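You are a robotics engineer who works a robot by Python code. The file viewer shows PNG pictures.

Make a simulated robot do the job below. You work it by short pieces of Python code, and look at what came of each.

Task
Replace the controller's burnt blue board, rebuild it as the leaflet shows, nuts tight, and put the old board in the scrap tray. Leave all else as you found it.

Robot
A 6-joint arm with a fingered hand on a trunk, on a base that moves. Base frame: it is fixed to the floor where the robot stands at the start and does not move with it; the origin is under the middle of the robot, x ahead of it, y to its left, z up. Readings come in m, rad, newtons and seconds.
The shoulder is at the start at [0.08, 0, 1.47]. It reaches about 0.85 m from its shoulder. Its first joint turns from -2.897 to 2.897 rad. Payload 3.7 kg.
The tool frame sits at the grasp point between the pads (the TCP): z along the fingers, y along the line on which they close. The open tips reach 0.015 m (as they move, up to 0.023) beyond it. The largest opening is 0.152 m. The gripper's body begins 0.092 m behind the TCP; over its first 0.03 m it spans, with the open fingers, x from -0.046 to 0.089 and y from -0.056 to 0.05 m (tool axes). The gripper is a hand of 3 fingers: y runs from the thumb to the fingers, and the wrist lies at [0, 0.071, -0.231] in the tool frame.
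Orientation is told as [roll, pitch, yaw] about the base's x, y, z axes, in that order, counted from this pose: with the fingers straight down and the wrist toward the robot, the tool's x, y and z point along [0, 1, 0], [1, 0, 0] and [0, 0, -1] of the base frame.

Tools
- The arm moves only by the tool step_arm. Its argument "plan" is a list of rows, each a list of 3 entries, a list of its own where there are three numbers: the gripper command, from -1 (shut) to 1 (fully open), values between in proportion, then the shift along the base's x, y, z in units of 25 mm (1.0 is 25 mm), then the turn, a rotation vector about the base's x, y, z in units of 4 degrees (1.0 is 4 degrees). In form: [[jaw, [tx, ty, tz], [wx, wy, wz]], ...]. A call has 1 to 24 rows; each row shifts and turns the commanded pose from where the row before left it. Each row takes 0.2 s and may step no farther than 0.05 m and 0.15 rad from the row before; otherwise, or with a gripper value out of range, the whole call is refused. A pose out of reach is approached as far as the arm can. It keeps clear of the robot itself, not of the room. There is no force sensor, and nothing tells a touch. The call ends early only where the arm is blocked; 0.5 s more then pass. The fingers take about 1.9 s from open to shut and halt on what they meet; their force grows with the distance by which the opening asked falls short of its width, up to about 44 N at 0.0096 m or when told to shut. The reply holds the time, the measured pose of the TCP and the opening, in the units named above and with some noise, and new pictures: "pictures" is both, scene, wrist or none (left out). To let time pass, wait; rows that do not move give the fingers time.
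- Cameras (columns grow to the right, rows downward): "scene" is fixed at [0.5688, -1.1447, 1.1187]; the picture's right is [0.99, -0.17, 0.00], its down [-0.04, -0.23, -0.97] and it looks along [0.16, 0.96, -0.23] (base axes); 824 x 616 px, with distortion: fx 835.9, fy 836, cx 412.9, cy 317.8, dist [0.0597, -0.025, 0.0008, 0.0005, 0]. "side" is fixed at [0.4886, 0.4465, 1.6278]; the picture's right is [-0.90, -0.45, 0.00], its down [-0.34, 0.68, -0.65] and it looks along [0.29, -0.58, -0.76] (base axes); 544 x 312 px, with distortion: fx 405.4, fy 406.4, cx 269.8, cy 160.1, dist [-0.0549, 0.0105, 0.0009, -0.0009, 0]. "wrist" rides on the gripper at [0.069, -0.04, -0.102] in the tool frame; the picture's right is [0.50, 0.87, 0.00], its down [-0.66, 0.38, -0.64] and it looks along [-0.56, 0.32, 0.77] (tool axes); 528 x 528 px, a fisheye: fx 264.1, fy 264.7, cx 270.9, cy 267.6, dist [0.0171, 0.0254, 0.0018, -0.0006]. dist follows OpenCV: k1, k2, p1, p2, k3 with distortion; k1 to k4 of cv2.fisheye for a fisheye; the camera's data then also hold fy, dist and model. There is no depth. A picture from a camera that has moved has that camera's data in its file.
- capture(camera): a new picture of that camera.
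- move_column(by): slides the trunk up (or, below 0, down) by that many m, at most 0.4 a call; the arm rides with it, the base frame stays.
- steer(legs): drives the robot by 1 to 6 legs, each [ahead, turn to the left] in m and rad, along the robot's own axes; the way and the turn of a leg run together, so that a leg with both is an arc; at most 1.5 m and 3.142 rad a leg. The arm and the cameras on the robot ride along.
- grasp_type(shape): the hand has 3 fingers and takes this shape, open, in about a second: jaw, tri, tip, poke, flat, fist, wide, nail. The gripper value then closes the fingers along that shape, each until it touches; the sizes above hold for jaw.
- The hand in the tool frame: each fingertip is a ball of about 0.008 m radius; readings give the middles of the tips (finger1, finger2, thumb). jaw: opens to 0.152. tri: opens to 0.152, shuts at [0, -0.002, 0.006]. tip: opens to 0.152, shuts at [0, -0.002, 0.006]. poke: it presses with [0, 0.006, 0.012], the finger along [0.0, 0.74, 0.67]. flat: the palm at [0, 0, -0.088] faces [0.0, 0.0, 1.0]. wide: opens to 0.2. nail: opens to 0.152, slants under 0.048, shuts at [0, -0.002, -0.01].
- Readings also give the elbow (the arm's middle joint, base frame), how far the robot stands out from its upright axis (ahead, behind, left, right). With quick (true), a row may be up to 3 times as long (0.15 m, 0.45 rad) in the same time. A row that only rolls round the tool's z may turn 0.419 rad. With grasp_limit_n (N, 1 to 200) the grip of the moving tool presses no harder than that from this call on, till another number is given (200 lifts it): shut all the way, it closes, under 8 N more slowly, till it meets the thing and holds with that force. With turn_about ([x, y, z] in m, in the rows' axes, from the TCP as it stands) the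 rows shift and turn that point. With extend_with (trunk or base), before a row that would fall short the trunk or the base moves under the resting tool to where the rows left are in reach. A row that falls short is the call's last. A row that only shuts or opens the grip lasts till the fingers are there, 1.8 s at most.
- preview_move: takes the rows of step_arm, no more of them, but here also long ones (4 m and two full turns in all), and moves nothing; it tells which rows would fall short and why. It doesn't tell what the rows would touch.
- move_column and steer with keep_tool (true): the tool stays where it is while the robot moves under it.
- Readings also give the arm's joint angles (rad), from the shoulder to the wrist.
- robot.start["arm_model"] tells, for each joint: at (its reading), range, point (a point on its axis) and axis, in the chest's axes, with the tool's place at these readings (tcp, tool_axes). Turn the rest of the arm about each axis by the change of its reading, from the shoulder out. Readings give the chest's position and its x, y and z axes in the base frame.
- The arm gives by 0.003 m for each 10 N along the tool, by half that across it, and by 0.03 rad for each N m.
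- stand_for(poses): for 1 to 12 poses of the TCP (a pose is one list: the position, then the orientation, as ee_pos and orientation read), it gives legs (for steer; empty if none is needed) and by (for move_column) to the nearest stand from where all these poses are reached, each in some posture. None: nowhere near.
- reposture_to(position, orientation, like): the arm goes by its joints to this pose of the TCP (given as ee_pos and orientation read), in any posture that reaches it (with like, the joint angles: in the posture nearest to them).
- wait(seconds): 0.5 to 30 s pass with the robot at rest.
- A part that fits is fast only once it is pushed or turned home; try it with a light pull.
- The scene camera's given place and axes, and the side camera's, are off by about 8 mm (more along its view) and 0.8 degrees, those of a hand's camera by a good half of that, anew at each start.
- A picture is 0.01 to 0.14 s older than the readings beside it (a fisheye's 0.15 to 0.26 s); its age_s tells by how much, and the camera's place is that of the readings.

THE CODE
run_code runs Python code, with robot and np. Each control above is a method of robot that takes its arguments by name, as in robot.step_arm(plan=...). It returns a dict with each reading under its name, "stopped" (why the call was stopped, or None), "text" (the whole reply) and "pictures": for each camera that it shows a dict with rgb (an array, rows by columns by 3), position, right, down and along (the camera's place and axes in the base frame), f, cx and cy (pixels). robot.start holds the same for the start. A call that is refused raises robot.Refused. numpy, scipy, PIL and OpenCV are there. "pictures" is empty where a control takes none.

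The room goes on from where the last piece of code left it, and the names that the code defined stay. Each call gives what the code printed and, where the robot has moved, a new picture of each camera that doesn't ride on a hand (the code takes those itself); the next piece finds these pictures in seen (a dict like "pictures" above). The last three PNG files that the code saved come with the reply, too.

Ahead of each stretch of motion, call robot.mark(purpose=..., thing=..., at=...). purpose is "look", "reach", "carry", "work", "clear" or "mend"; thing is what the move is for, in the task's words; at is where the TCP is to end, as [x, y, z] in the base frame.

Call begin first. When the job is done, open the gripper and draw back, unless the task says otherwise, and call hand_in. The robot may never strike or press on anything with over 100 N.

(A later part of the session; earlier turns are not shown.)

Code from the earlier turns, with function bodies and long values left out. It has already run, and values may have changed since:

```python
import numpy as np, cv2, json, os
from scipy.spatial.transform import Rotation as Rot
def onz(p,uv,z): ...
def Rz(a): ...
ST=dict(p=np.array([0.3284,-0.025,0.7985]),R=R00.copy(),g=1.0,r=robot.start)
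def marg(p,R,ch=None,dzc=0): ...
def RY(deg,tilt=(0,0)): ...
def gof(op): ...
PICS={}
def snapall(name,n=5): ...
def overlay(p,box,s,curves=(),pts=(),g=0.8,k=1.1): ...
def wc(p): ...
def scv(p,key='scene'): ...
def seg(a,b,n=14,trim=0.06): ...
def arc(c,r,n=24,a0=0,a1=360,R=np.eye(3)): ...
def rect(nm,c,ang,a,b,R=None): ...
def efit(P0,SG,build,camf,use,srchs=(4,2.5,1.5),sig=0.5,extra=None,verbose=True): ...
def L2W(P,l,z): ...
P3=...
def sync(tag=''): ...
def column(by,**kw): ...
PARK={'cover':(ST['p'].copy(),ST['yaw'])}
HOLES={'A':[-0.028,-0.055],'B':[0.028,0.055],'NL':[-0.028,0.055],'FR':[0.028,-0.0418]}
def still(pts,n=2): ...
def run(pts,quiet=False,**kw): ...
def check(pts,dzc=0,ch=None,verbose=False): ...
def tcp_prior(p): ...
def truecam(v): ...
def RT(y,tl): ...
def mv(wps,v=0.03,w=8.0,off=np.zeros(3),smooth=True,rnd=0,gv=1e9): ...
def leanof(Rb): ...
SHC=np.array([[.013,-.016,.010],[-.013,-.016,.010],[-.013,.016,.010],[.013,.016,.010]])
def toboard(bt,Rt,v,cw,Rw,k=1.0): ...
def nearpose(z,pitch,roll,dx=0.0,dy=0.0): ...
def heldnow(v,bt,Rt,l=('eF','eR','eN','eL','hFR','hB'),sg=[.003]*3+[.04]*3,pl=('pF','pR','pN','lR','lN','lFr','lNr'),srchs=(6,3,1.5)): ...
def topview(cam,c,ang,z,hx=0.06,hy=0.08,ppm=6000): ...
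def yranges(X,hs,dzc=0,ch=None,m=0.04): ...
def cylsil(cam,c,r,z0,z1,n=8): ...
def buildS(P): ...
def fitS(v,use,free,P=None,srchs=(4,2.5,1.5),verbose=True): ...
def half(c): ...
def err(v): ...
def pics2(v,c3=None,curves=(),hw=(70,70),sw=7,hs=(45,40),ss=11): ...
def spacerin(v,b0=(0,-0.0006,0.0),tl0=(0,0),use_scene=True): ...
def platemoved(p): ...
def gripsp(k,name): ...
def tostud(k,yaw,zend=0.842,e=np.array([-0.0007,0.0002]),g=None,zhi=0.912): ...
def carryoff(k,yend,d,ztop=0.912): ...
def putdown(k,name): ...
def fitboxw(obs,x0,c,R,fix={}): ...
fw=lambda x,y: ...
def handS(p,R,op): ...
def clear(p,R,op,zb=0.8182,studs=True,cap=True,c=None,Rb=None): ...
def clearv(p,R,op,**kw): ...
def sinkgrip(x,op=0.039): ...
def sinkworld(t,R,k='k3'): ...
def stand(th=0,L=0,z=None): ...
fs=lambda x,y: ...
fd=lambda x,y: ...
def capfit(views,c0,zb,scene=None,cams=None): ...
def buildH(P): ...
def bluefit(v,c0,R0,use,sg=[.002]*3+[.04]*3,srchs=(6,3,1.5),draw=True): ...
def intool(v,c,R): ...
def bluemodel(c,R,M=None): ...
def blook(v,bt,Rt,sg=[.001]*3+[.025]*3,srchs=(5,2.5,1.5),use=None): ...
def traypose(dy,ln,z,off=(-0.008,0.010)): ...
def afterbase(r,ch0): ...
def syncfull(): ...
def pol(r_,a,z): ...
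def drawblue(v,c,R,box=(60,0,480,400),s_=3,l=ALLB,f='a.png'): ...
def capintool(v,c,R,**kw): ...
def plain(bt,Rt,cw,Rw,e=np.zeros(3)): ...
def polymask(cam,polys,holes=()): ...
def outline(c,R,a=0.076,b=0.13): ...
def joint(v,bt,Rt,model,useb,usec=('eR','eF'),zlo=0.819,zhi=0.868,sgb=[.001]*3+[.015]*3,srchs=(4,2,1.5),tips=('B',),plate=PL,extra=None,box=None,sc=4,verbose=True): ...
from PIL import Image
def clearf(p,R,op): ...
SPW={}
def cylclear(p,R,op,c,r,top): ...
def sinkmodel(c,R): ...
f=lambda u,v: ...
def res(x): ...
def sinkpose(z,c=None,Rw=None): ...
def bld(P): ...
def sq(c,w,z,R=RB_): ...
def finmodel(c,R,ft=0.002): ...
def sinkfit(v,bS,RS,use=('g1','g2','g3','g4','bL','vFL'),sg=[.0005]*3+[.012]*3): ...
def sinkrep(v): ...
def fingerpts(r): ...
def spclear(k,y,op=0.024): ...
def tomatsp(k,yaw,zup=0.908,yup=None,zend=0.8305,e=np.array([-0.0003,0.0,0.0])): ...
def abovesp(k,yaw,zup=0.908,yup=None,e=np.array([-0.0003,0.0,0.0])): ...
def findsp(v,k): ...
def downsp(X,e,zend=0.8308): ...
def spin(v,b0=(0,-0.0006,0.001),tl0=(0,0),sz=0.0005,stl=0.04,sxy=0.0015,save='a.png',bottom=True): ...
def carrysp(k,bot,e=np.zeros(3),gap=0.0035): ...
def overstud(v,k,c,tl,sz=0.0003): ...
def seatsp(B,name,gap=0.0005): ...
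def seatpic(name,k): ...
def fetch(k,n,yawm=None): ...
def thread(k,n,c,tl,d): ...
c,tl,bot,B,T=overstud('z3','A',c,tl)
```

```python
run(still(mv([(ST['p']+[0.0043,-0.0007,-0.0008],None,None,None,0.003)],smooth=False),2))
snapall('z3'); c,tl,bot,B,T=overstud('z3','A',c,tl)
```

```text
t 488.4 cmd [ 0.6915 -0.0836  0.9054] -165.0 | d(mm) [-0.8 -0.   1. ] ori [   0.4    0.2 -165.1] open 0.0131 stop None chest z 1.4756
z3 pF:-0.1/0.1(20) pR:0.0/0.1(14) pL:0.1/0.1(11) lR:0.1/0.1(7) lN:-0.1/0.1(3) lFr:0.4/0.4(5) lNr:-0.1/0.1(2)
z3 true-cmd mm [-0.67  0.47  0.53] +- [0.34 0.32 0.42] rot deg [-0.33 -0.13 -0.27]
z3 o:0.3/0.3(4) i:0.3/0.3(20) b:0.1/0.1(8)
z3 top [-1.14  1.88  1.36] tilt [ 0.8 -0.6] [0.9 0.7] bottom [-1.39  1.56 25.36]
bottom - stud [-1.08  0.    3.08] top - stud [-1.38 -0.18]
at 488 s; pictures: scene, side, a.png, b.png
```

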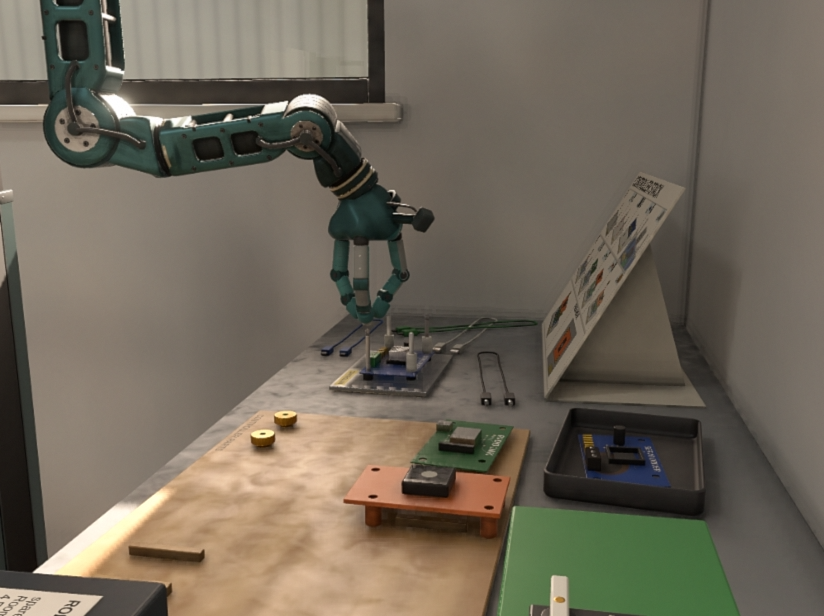

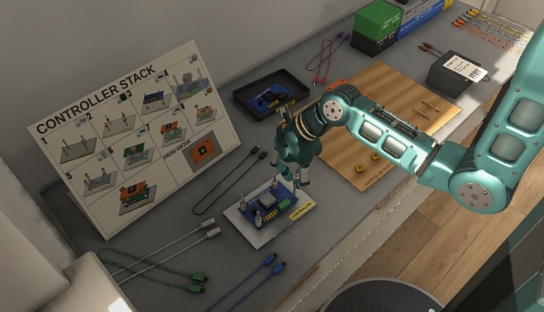

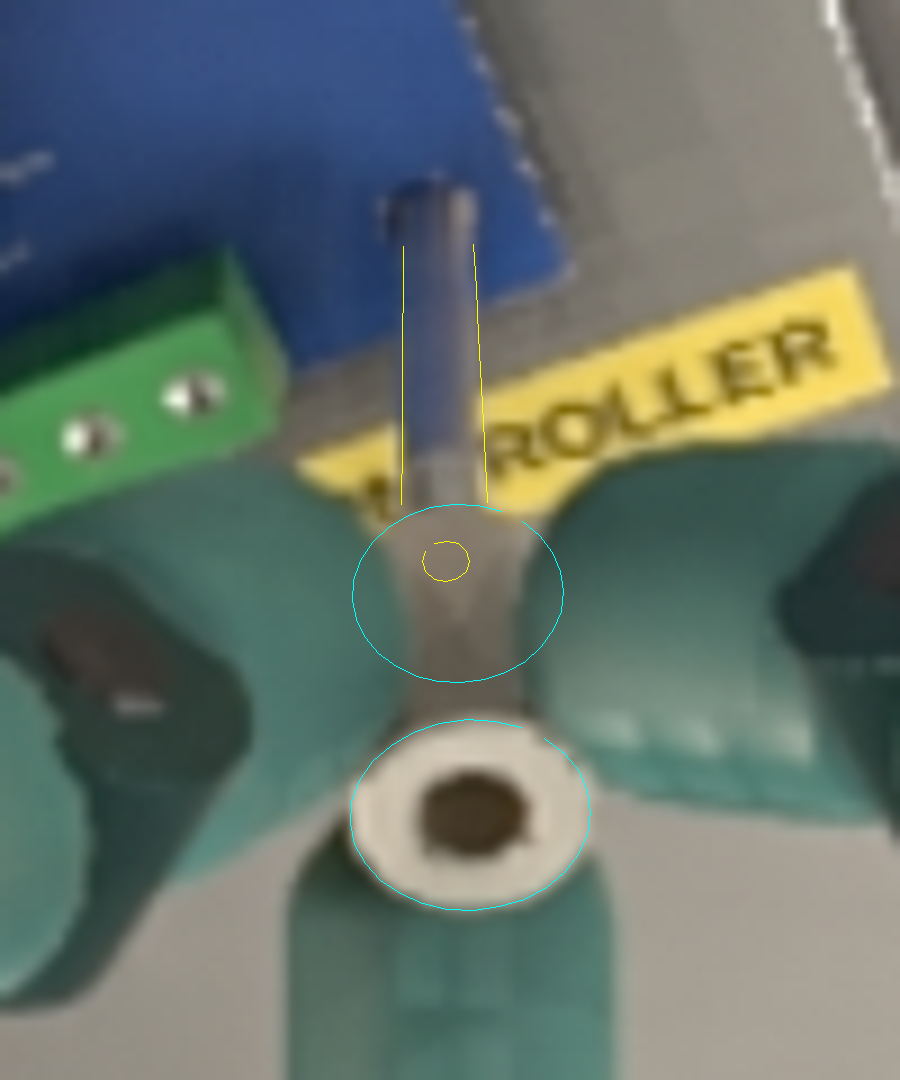

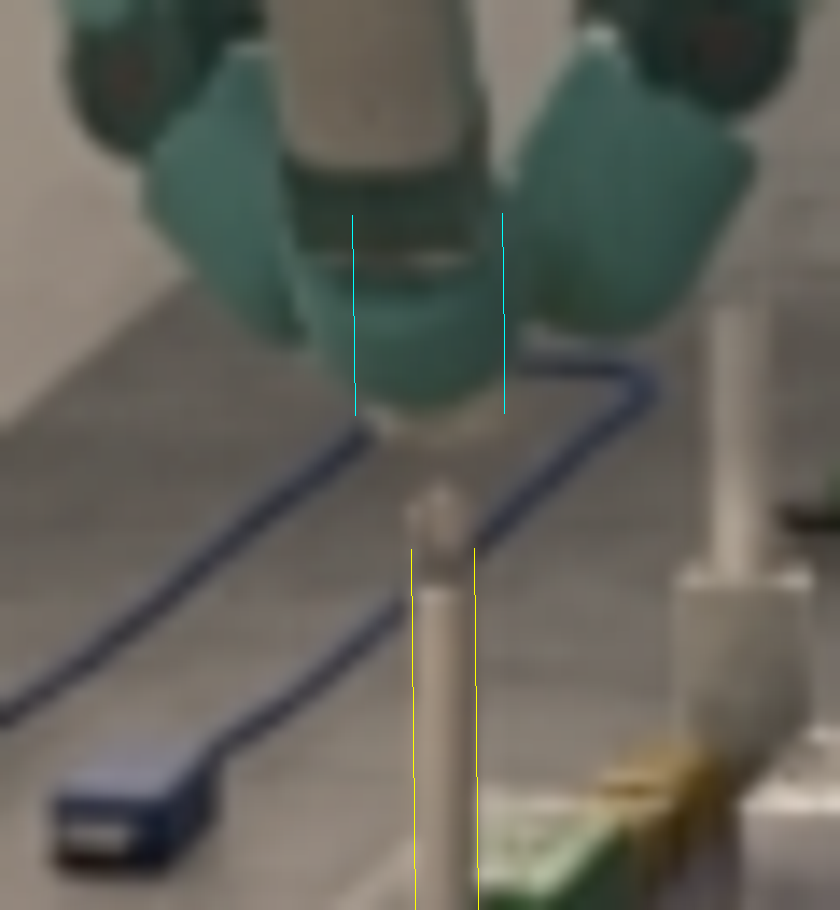

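```python
B=thread('A','z',c,tl,[0.0006,0.0003])
t,R=seatsp(B,'z5'); seatpic('z5','A')
print(PARK['green']); print([k for k in PICS])
```

```text
z4 pF:-0.1/0.1(20) pR:0.0/0.1(13) pL:0.1/0.2(10) lR:0.1/0.1(4) lFr:0.5/0.5(5)
z4 true-cmd mm [-0.77  0.75  0.62] +- [0.29 0.29 0.5 ] rot deg [-0.27 -0.17 -0.22]
z4 o:0.3/0.3(5) i:0.2/0.2(20) b:0.2/0.2(7)
z4 top [-1.46  2.15  1.96] tilt [ 0.8 -1.2] [0.9 0.8] bottom [-1.98  1.83 25.96]
bottom - stud [ -0.98   1.1  -18.43] top - stud [-1.22  0.64]
moved [-0.3  0.3  0.6] [-0.  -0.6]
t 493.5 cmd [ 0.6921 -0.0833  0.8441] -165.0 | d(mm) [-0.9 -0.2  0.7] ori [   0.5    0.3 -165.1] open 0.0234 stop None chest z 1.4756
z5 true-cmd mm [-0.44  0.61  0.34] +- [0.18 0.21 0.29] rot deg [-0.26 -0.18 -0.18]
(array([ 0.7606, -0.356 ,  0.8321]), 122.53982225901726, array([-0.6968, -1.7547,  0.    ]), array([ 0.0015, -0.0008,  0.0166]), array([[-0.5097, -0.8601, -0.0185],
       [-0.8599,  0.5101, -0.0212],
       [ 0.0276,  0.0051, -0.9996]]))
['up', 'stand', 'a0', 'a1', 'a2', 'a3', 'a4', 'a5', 'a6', 'a7', 'a8', 'a9', 'a10', 'a10b', 'a10c', 'a11', 'a12', 'a13', 'a14', 'a15', 'm1', 'm2', 'm3', 'b0', 'b1', 'b2', 'b3', 'b4', 'm4', 'c0', 'c1', 'c2', 'c3', 'c4', 'c5', 'c6', 'g0', 'g1', 'g2', 'g3', 'g4', 'g5', 'g6', 'g7', 'g8', 'g9', 'g10', 'g11', 'g12', 'g13', 'g14', 'g15', 'g16', 'g17', 'g18', 'g19', 'g20', 'g21', 'g22', 'g23', 'g24', 'g25', 'g26', 'g27', 'g28', 'g29', 's0', 's1', 's2', 's3', 's4', 's5h', 's5', 's6', 's6b', 's6c', 's7h', 's7', 's8', 's9h', 's9', 'k0', 'k1', 'k3', 'k4', 'k5', 'k6', 'o0', 'o1', 'o2', 'o3', 'o4', 'o5', 'o6', 'o7', 'o8', 'o9', 'o10', 'o11', 'n0', 'n1', 'n2', 'n3', 'n4', 'n5', 'n6', 'n7', 'n8', 'n9', 'n10', 'n11', 'w0', 'w1', 'w2', 'w3', 'w4', 'w5', 'x0', 'x1', 'x2', 'x3', 'x4', 'x5', 'y0', 'y1', 'y2', 'y3', 'y4', 'y5',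 'z0', 'z1', 'z2', 'z3', 'z4', 'z5']
at 494 s; pictures: scene, side, a.png, b.png, c.png
```

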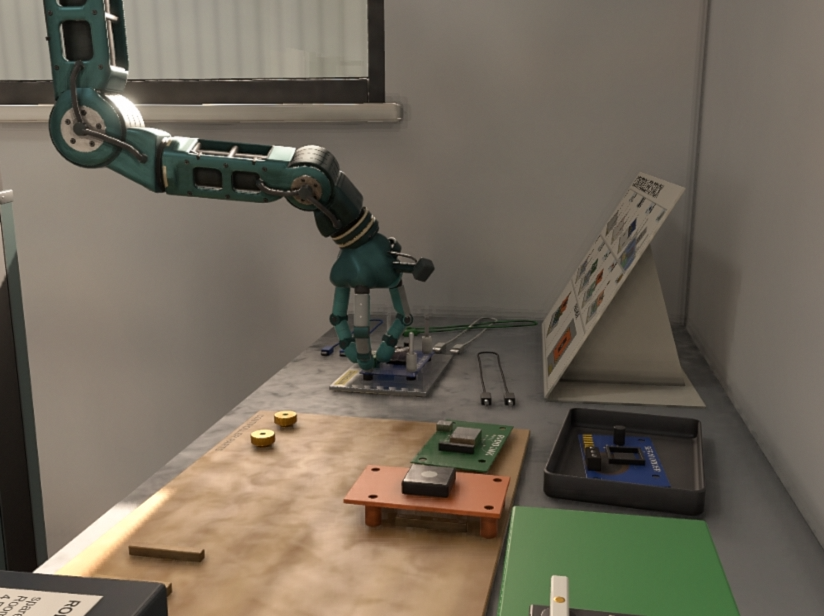

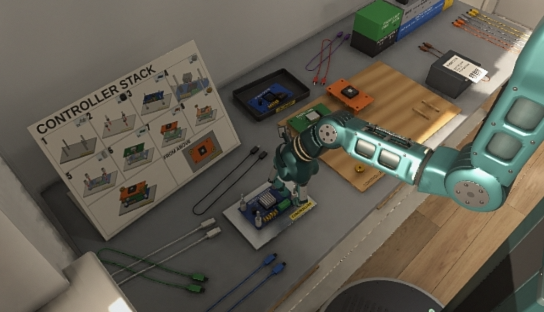

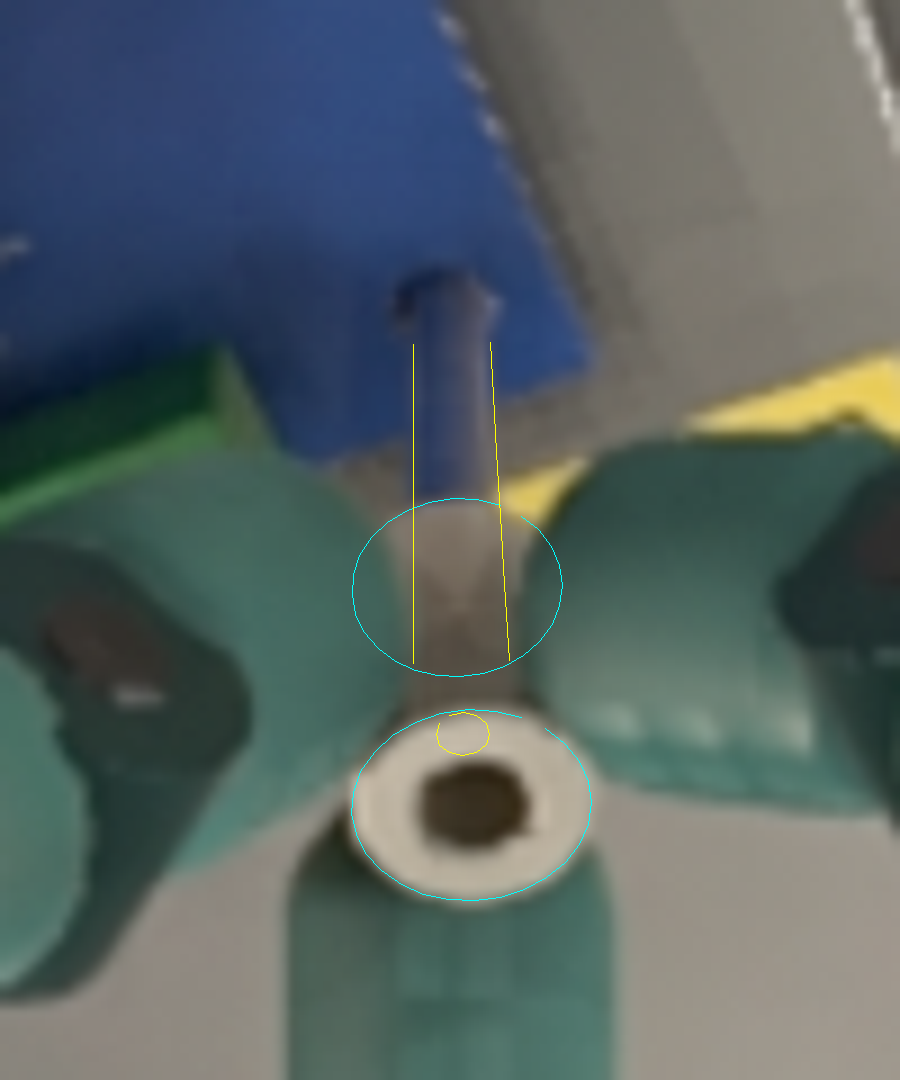

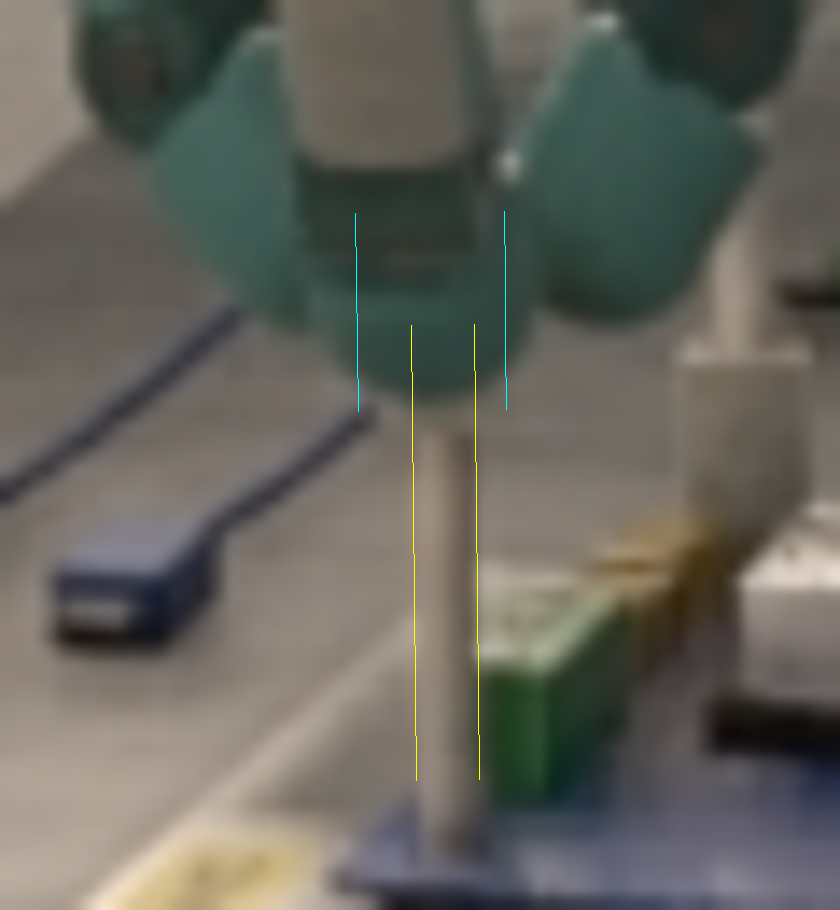

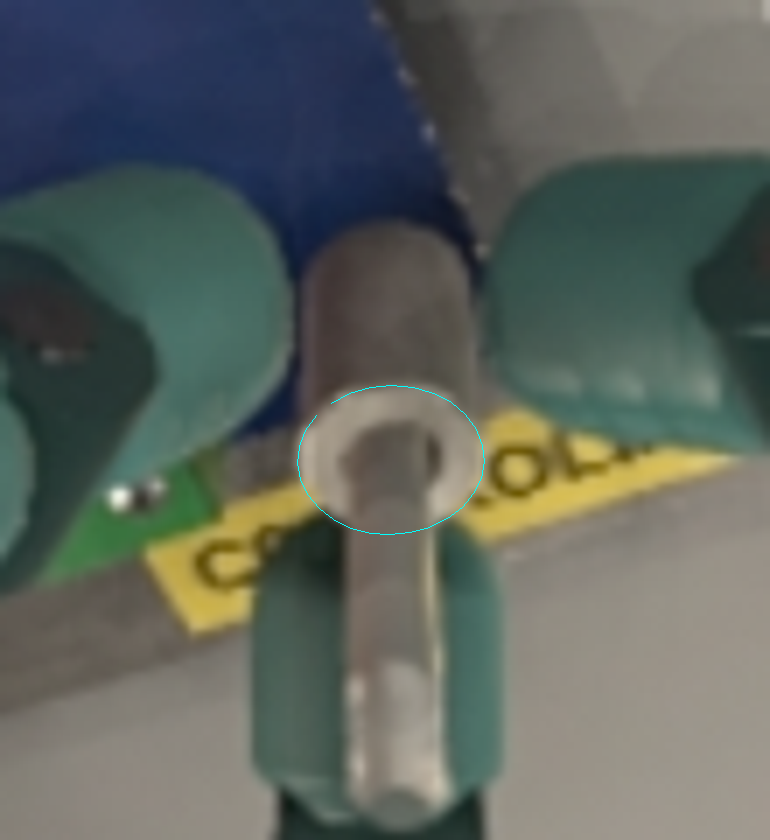

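```python
for k in ['g24','g25','g26','g27','g28','g29']: print(k,PICS[k]['cmd'],PICS[k]['r']['opening'],np.round(np.array(PICS[k]['r']['fingertips'])*1000,1).tolist())
Image.fromarray(PICS['g27']['rgb']).crop((60,20,500,460)).resize((1100,1100),Image.BICUBIC).save('a.png')
Image.fromarray(PICS['g29']['rgb']).crop((60,20,500,460)).resize((1100,1100),Image.BICUBIC).save('b.png')
overlay(scv('z5'),(395,405,530,490),8,[]).save('c.png')
```

```text
g24 (array([ 0.7325, -0.0392,  0.8824]), 124.12104700574139, -0.6447368421052632, array([ -5.5314, -19.3057,   0.    ])) 0.0319 [[18.1, 9.8, 5.1], [-17.5, 9.7, 3.6], [-0.6, -22.9, 5.5]]
g25 (array([ 0.7359, -0.0398,  0.8876]), 125.22382669861439, -0.6447368421052632, array([ -4.694 , -14.3233,   0.    ])) 0.0314 [[18.1, 9.8, 5.1], [-17.5, 9.7, 3.6], [-0.6, -22.9, 5.5]]
g26 (array([ 0.7359, -0.0398,  0.8876]), 125.22382669861439, -0.6447368421052632, array([ -4.694 , -14.3233,   0.    ])) 0.0314 [[18.1, 9.8, 5.1], [-17.5, 9.7, 3.6], [-0.6, -22.9, 5.5]]
g27 (array([ 0.7367, -0.0401,  0.8932]), 125.63992264279284, -0.6447368421052632, array([ -4.625 , -10.4539,   0.    ])) 0.0318 [[18.1, 9.8, 5.1], [-17.5, 9.7, 3.6], [-0.6, -22.9, 5.5]]
g28 (array([ 0.739 , -0.0414,  0.9132]), 126.24098772581077, -0.6447368421052632, array([-0.8668, -0.6415,  0.    ])) 0.0317 [[18.1, 9.8, 5.1], [-18.1, 9.9, 4.2], [0.3, -23.2, 5.4]]
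g29 (array([ 0.7606, -0.356 ,  0.8321]), 122.53982225901726, -0.6447368421052632, array([-0.6968, -1.7547,  0.    ])) 0.0318 [[17.4, 9.7, 5.5], [-18.1, 9.9, 4.2], [0.3, -23.2, 5.4]]
at 494 s; pictures: a.png, b.png, c.png
```

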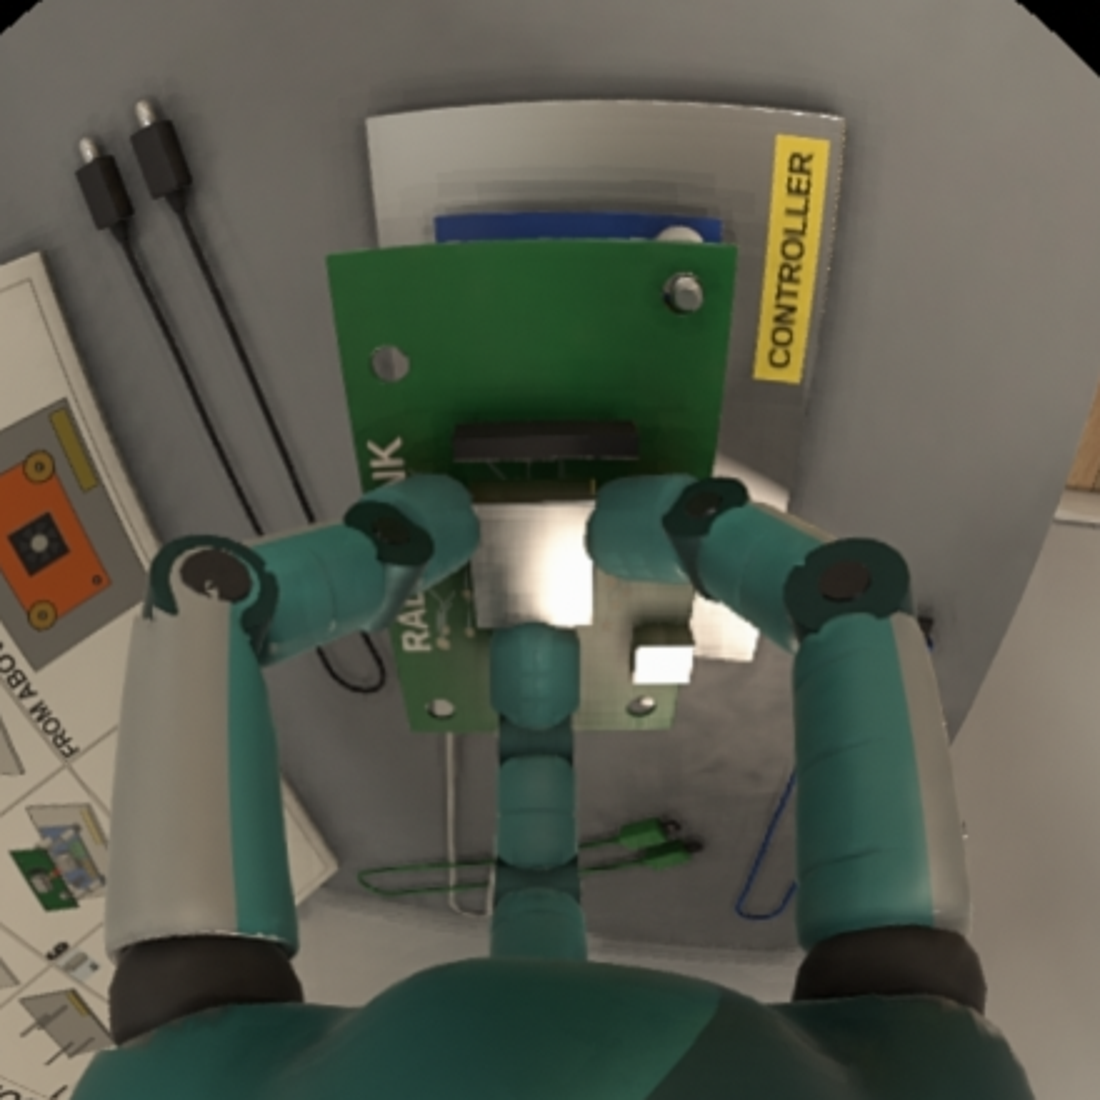

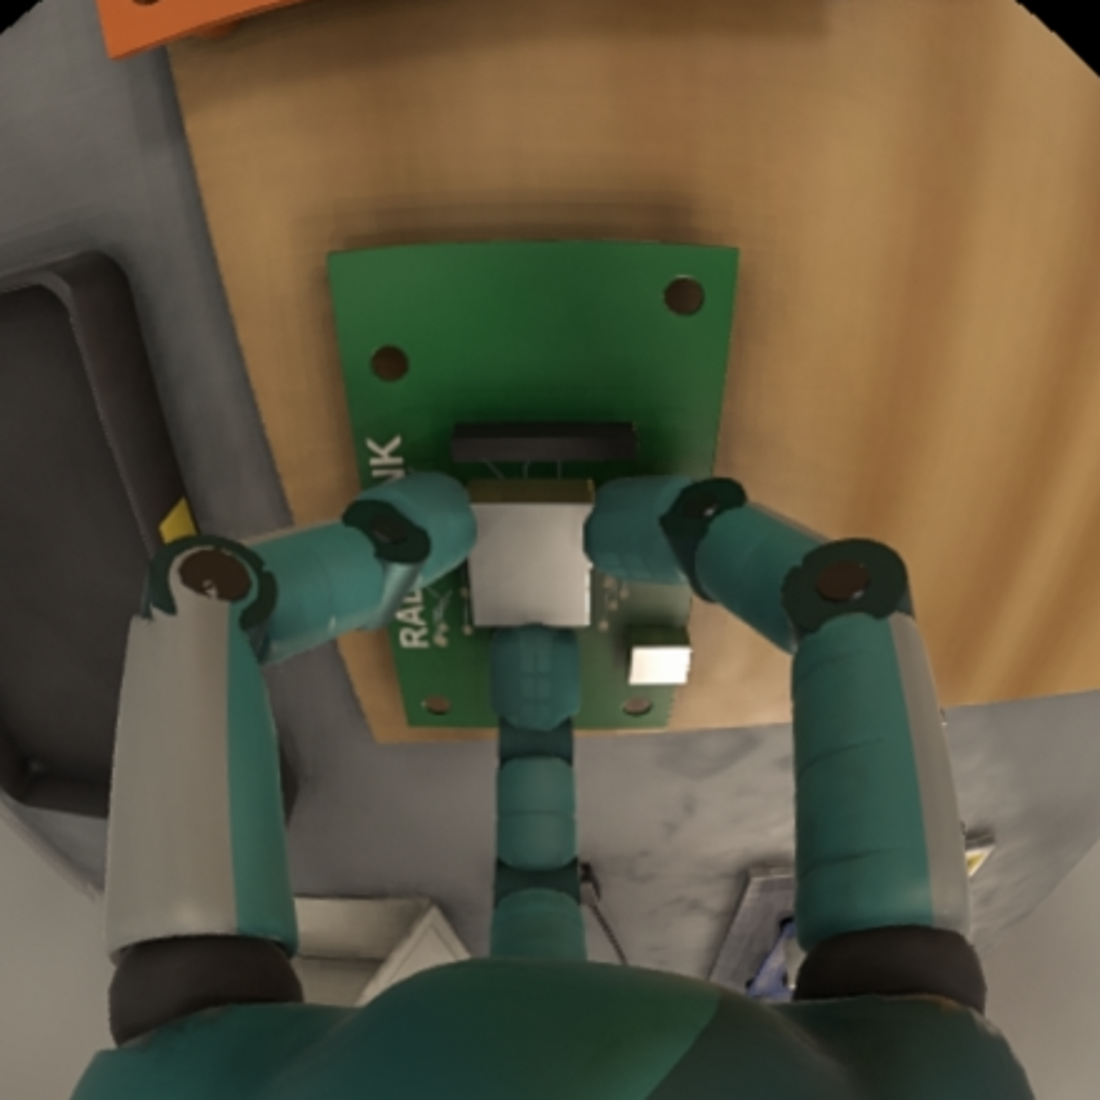

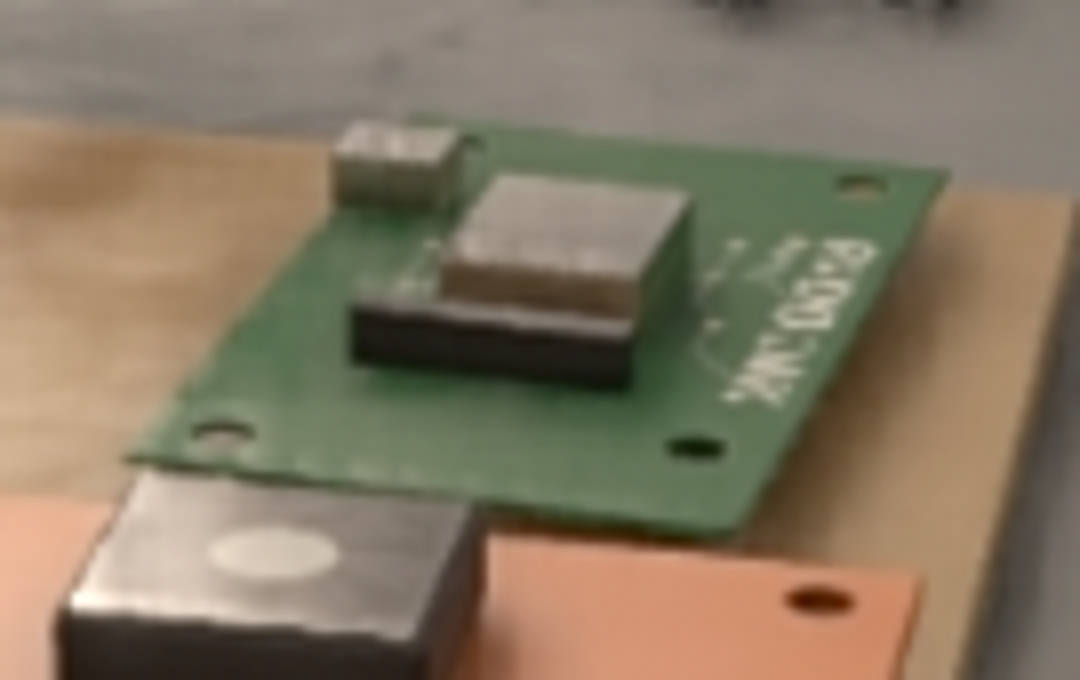

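```python
print(SHC)
tg,yg,lg,bg,Rg=PARK['green']; Rw=RT(yg,lg)@Rg; cG=tg+RT(yg,lg)@bg; print(cG,leanof(Rw))
def greenmodel(c,R):
    B=rect('e',c,0,0.076,0.130,R=R)
    for k,h in HOLES.items(): B['h'+k]=arc(c+R@np.r_[h,0],0.00375,20,R=R)
    for i in range(4): B['sh%d'%i]=seg(c+R@SHC[i],c+R@SHC[(i+1)%4],8,0.1)
    B.update(rect('u',c+R@[0,0,-0.0016],0,0.076,0.130,R=R))
    return B
cs=scv('z5')
def bld(P): return greenmodel(np.r_[P['o'][:2],0.8166],Rz(P['o'][2]))
Q,S=efit(dict(o=np.r_[cG[:2],np.radians(leanof(Rw)[1])]),dict(o=[.003,.003,.03]),bld,lambda P,k:dict(cs),{'c':['eF','eN','eL','eR','hA','hB','hFR']},srchs=(4,2,1.5)); print(Q,np.degrees(Q['o'][2]),S)
overlay(cs,(395,405,530,490),8,[v[0] for k,v in bld(Q).items() if k[0]!='u']).save('c.png')
for y in (-124,-120,-116): print(y,[round(marg(np.r_[cG[:2],z],RY(y))[1],2) for z in (0.832,0.86,0.88,0.91)],[round(marg(np.r_[cG[:2],z],RY(y),dzc=-0.0)[1],2) for z in (0.832,)])
```

```text
[[ 0.013 -0.016  0.01 ]
 [-0.013 -0.016  0.01 ]
 [-0.013  0.016  0.01 ]
 [ 0.013  0.016  0.01 ]]
[ 0.7603 -0.3577  0.8155] (array([-0.2433, -0.2104,  0.    ]), np.float64(-26.798967028567173))
c eF:-0.1/0.2(20) eN:-0.5/0.5(18) eL:-0.2/0.3(14) eR:-0.0/0.2(14) hA:0.0/0.2(20) hB:-0.4/0.6(20) hFR:-0.1/0.2(20)
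{'o': array([ 0.7592, -0.3579, -0.4781])} -27.394590814041845 {'o': array([0.0002, 0.0003, 0.0042])}
-124 [np.float64(-0.44), np.float64(-0.27), np.float64(-0.15), np.float64(0.03)] [np.float64(-0.44)]
-120 [np.float64(-0.48), np.float64(-0.31), np.float64(-0.19), np.float64(-0.02)] [np.float64(-0.48)]
-116 [np.float64(-0.52), np.float64(-0.35), np.float64(-0.23), np.float64(-0.06)] [np.float64(-0.52)]
at 494 s; pictures: c.png
```

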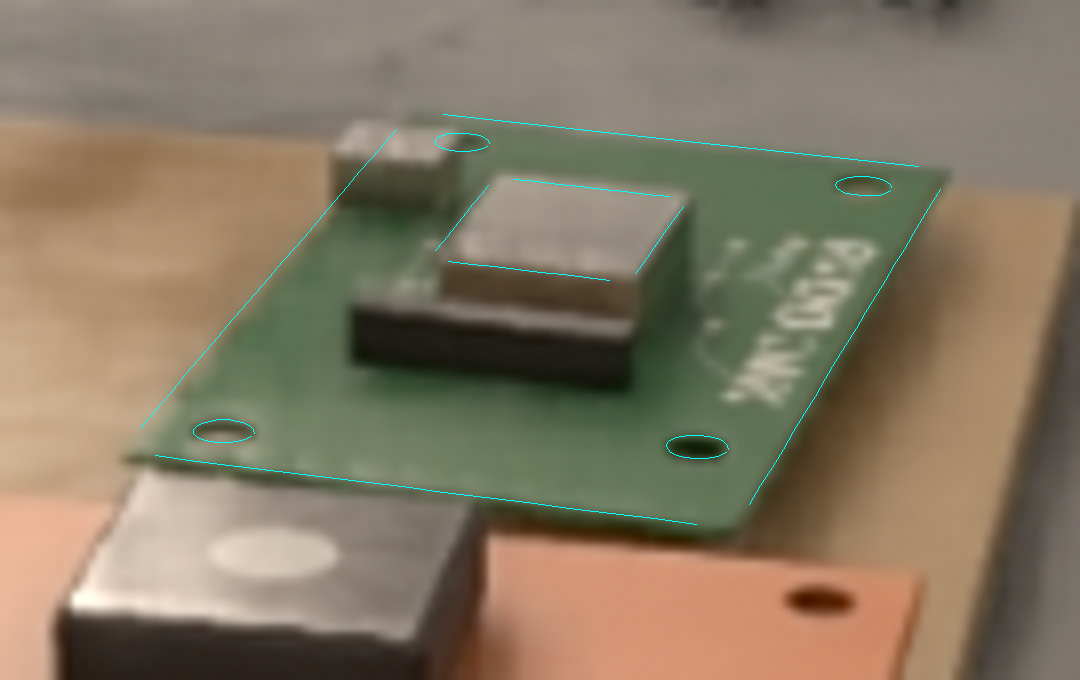

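```python
cG=np.r_[Q['o'][:2],0.8166]; RGw=Rz(Q['o'][2]); hG=np.degrees(Q['o'][2])
cC=np.array([0.6976,-0.494,0.831]); pC=PARK['cover'][0]
keys={'green rails':(cG[:2],hG+150-240,(0.832,0.87,0.91)),'green ctrl':(P3['c'],-112.6,(0.86,0.915)),'cover mat':(pC[:2],67.8-240,(0.834,0.88,0.92)),'cover ctrl':(L2W(P3,[0.0177,0],0)[:2],-82.6,(0.871,0.92)),'cover ctrl near':(L2W(P3,[-0.0177,0],0)[:2],-142.6,(0.871,0.92)),'nutB mat':(np.array([0.5547,-0.3061]),-170,(0.823,0.9))}
for d in (0,-0.02,-0.04,-0.06,-0.08,-0.10,-0.13):
    print(d,{k:round(float(min(marg(np.r_[x,z],RY(y),dzc=d)[1] for z in zs)),2) for k,(x,y,zs) in keys.items()})
print(PARK['cover'])
```

```text
0 {'green rails': -0.5, 'green ctrl': 0.46, 'cover mat': -0.47, 'cover ctrl': 0.16, 'cover ctrl near': 0.64, 'nutB mat': 0.48}
-0.02 {'green rails': -0.38, 'green ctrl': 0.4, 'cover mat': -0.34, 'cover ctrl': 0.1, 'cover ctrl near': 0.6, 'nutB mat': 0.42}
-0.04 {'green rails': -0.26, 'green ctrl': 0.35, 'cover mat': -0.22, 'cover ctrl': 0.05, 'cover ctrl near': 0.57, 'nutB mat': 0.36}
-0.06 {'green rails': -0.14, 'green ctrl': 0.29, 'cover mat': -0.11, 'cover ctrl': -0.01, 'cover ctrl near': 0.53, 'nutB mat': 0.3}
-0.08 {'green rails': -0.03, 'green ctrl': 0.23, 'cover mat': 0.01, 'cover ctrl': -0.06, 'cover ctrl near': 0.48, 'nutB mat': 0.24}
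-0.1 {'green rails': 0.09, 'green ctrl': 0.18, 'cover mat': 0.12, 'cover ctrl': -0.11, 'cover ctrl near': 0.41, 'nutB mat': 0.18}
-0.13 {'green rails': 0.03, 'green ctrl': 0.09, 'cover mat': 0.27, 'cover ctrl': -0.18, 'cover ctrl near': 0.3, 'nutB mat': 0.09}
(array([ 0.7042, -0.4778,  0.8302]), 67.81455385543512)
at 494 s; pictures: none, as the robot has not moved
```

```python
print(onz(cs,[547,403],0.80),onz(cs,[542,362],0.80))
for d in (-0.09,-0.105,-0.12):
    print(d,[round(float(min(marg(np.r_[cC[:2],z],RY(y),dzc=d)[1] for z in (0.847,0.88,0.93))),2) for y in (-232.4,-202.4,-172.4)],[round(float(min(marg(np.r_[P3['c'],z],RY(y),dzc=d)[1] for z in (0.884,0.93))),2) for y in (-142.6,-112.6)])
DZ=-0.105
yG=hG+149.5-240; pG=cG+RGw@[0,0.0015,0.016]
sync(); g0=ST['p'].copy(); top=pG+[0,0,0.030-DZ]
pts=mv([(g0+[0,0,0.012],None,None,None,0.009),(np.r_[g0[:2],0.892],None,None,None,0.015),(np.r_[g0[:2],0.912],None,None,None,0.018),(np.r_[(g0*0.5+top*0.5)[:2],0.950],(ST['yaw']+yG)/2,gof(0.035),None,0.04),(top,yG,gof(0.042),None,0.04)],rnd=0.7,smooth=True)
print(len(pts),check(pts),top,yG)
for x in pts: print(np.round(x[0],4),round(x[1],1),round(marg(x[0],RT(x[1],x[3]))[1],2))
```

```text
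[ 0.9004 -0.199   0.8   ] [ 0.954  -0.0144  0.8   ]
-0.09 [-0.1, 0.29, 0.05] [0.41, 0.16]
-0.105 [-0.11, 0.37, 0.12] [0.36, 0.12]
-0.12 [-0.11, 0.45, 0.19] [0.31, 0.08]
sync  [-0.5  0.1 -0.5]
14 0.235 [ 0.7599 -0.3565  0.9676] -117.89459081404185
[ 0.6915 -0.0832  0.8482] -165.0 0.47
[ 0.6915 -0.0832  0.858 ] -165.0 0.45
[ 0.6915 -0.0832  0.8711] -165.0 0.43
[ 0.6915 -0.0832  0.8851] -165.0 0.41
[ 0.6916 -0.0834  0.9004] -165.0 0.39
[ 0.6949 -0.0967  0.9143] -162.7 0.47
[ 0.7029 -0.1284  0.9246] -157.2 0.66
[ 0.7116 -0.1632  0.9343] -151.2 0.59
[ 0.7203 -0.198   0.9439] -145.2 0.47
[ 0.7291 -0.2332  0.9514] -139.1 0.38
[ 0.738  -0.2689  0.9563] -133.0 0.3
[ 0.7469 -0.3047  0.9609] -126.8 0.25
[ 0.7559 -0.3404  0.9655] -120.7 0.24
[ 0.7599 -0.3565  0.9676] -117.9 0.25
at 494 s; pictures: scene, side
```

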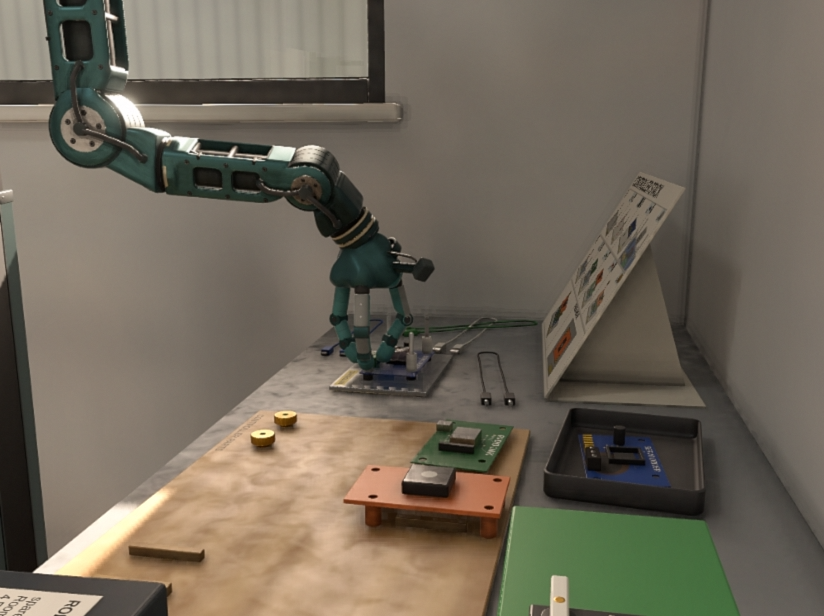

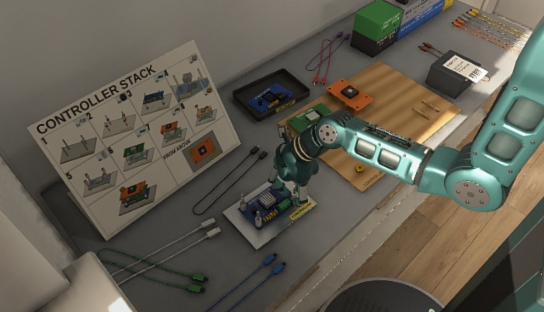

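```python
robot.mark(purpose='reach',thing='green board',at=[float(a) for a in pG])
run(pts,quiet=True)
column(DZ)
snapall('G0'); cam=wc('G0')
Q,S=efit(dict(o=np.r_[cG[:2],np.radians(hG)]),dict(o=[.003,.003,.03]),bld,lambda P,k:dict(cam),{'w':['eF','eN','eL','eR','hB','hNL','hFR']},srchs=(5,2.5,1.5)); print(Q,np.degrees(Q['o'][2]),S)
overlay(cam,(120,30,440,350),3,[v[0] for k,v in bld(Q).items() if k[0]!='u']).save('a.png'); print(tcp_prior(PICS['G0'])[0]-ST['p'])
```

```text
sync column [0.6 0.3 0.9]
t 498.7 cmd [ 0.7605 -0.3563  0.8635] -117.9 | d(mm) [-0.7  0.3  0.5] ori [   0.4    0.3 -117.9] open 0.0408 stop None chest z 1.3696
w eF:-0.1/0.1(19) eN:-0.6/0.6(14) eL:-0.2/0.4(14) eR:-0.8/0.8(7) hB:-0.1/0.2(20) hNL:-0.2/0.3(14)
{'o': array([ 0.7593, -0.3585, -0.4747])} -27.196889225938122 {'o': array([0.0001, 0.0001, 0.0024])}
[-0.      0.0005  0.0008]
at 499 s; pictures: scene, side, a.png
```

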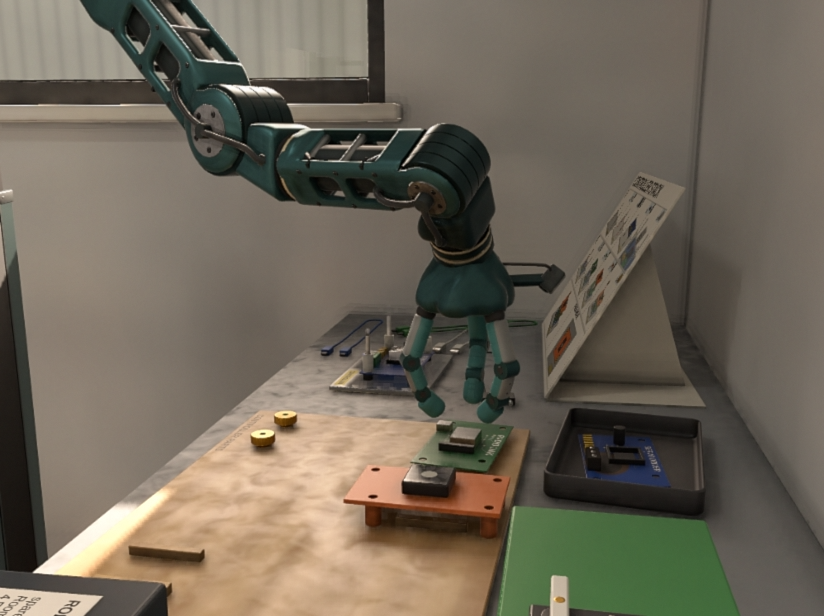

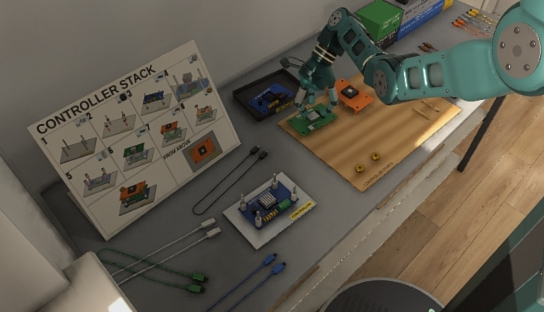

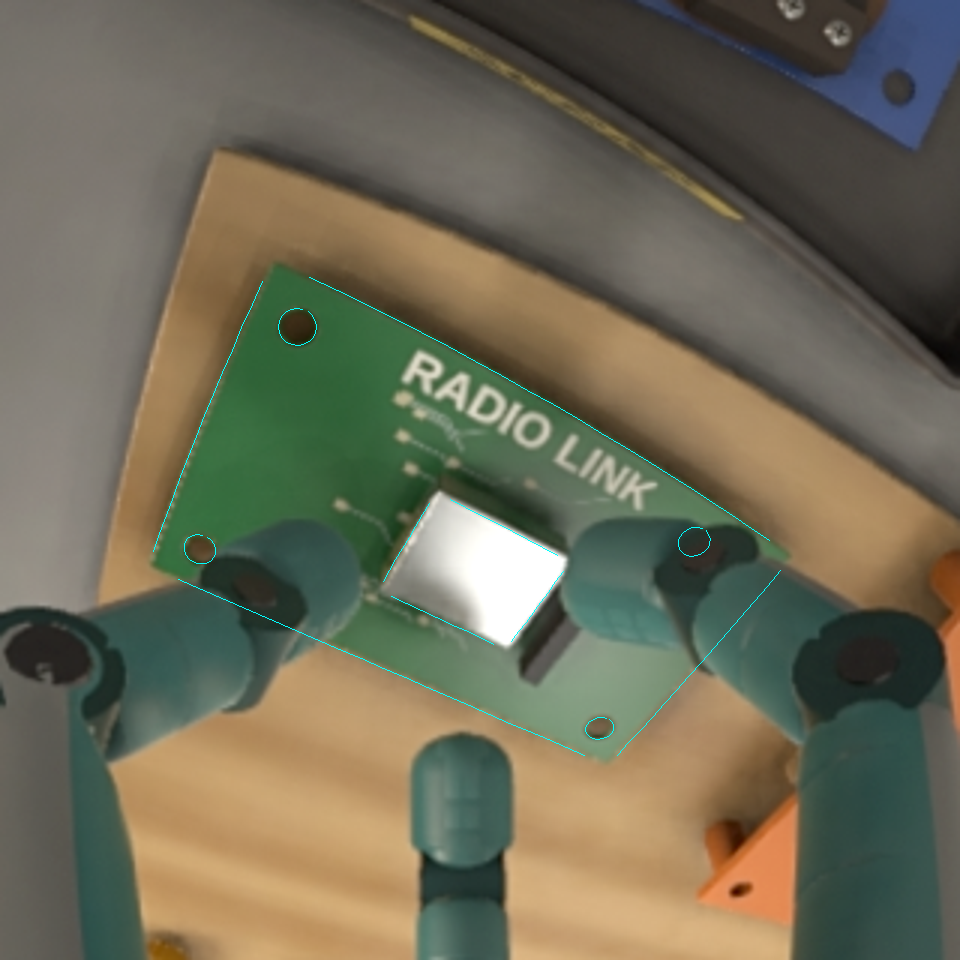

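```python
def gfit(v,c0,R0,use,sg=[.002]*3+[.01,.01,.02],srchs=(4,2,1.5),model=None,mask=None):
    model=model or greenmodel
    cams={'w':truecam(v) if 'pose' in PICS[v] else wc(v),'c':scv(v)}
    un=lambda P:(c0+P['d'][:3],Rot.from_rotvec(P['d'][3:]).as_matrix()@R0)
    Q,S=efit(dict(d=np.zeros(6)),dict(d=sg),lambda P:model(*un(P)),lambda P,k:dict(cams[k]),use,srchs=srchs); c,R=un(Q)
    print('centre',c,'+-',np.round(S['d'][:3]*1000,1),'lean,heading',np.round(leanof(R)[0],1),round(leanof(R)[1],2),np.round(np.degrees(S['d'][3:]),1)); return c,R
GE=['eF','eN','eL','eR','hB','hNL','hA']
cG,RGw=gfit('G0',np.r_[Q['o'][:2],0.8160],Rz(Q['o'][2]),{'w':GE},sg=[.002,.002,.001,.004,.004,.02])
e=tcp_prior(PICS['G0'])[0]-ST['p']
yG=leanof(RGw)[1]+149.5-240; pG=cG+RGw@[0,0.0015,0.0168]; print(pG,yG,[round(marg(pG,RY(yG))[1],2)])
run(still(mv([(pG-e+[0,0,0.012],yG,None,None,0.009),(pG-e,yG,None,None,0.005)]),2))
snapall('G1'); c1,R1=gfit('G1',cG,RGw,{'w':GE},sg=[.002,.002,.001,.004,.004,.01]); t,R=tcp_prior(PICS['G1']); print('TCP in board',np.round((t-c1)@R1*1000,1),np.round((np.array(ST['r']['fingertips'])@R.T+t-c1)@R1*1000,1))
overlay(wc('G1'),(100,60,460,420),3,[v[0] for k,v in greenmodel(c1,R1).items() if k[0]!='u']).save('a.png')
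overlay(scv('G1'),(395,385,530,490),8,[]).save('b.png')
```

```text
w eF:-0.0/0.1(20) eN:-0.2/0.2(14) eL:-0.1/0.5(14) eR:-0.2/0.3(7) hB:-0.1/0.2(20) hNL:-0.5/0.5(14) hA:0.2/0.2(20)
centre [ 0.7591 -0.3583  0.8158] +- [0.1 0.1 0.3] lean,heading [ 0.1 -0.   0. ] -27.24 [0.2 0.2 0.1]
[ 0.7598 -0.357   0.8326] -117.7351254171764 [np.float64(0.13)]
t 500.4 cmd [ 0.7598 -0.3575  0.8318] -117.7 | d(mm) [-1.4  1.   1.5] ori [   0.4    0.2 -117.9] open 0.0411 stop None chest z 1.3697
w eF:-0.0/0.1(13) eN:-0.1/0.1(9) eL:-0.2/0.4(13) eR:-0.2/0.2(9) hB:-0.1/0.1(20) hA:0.3/0.3(20)
centre [ 0.7591 -0.3589  0.815 ] +- [0.1 0.1 0.3] lean,heading [ 0. -0.  0.] -27.08 [0.2 0.2 0.1]
TCP in board [-0.7  1.7 17.7] [[ 23.3 -12.8  11.1]
 [-25.8 -12.1  11.6]
 [ -0.4  30.4  11.2]]
at 500 s; pictures: scene, side, a.png, b.png
```

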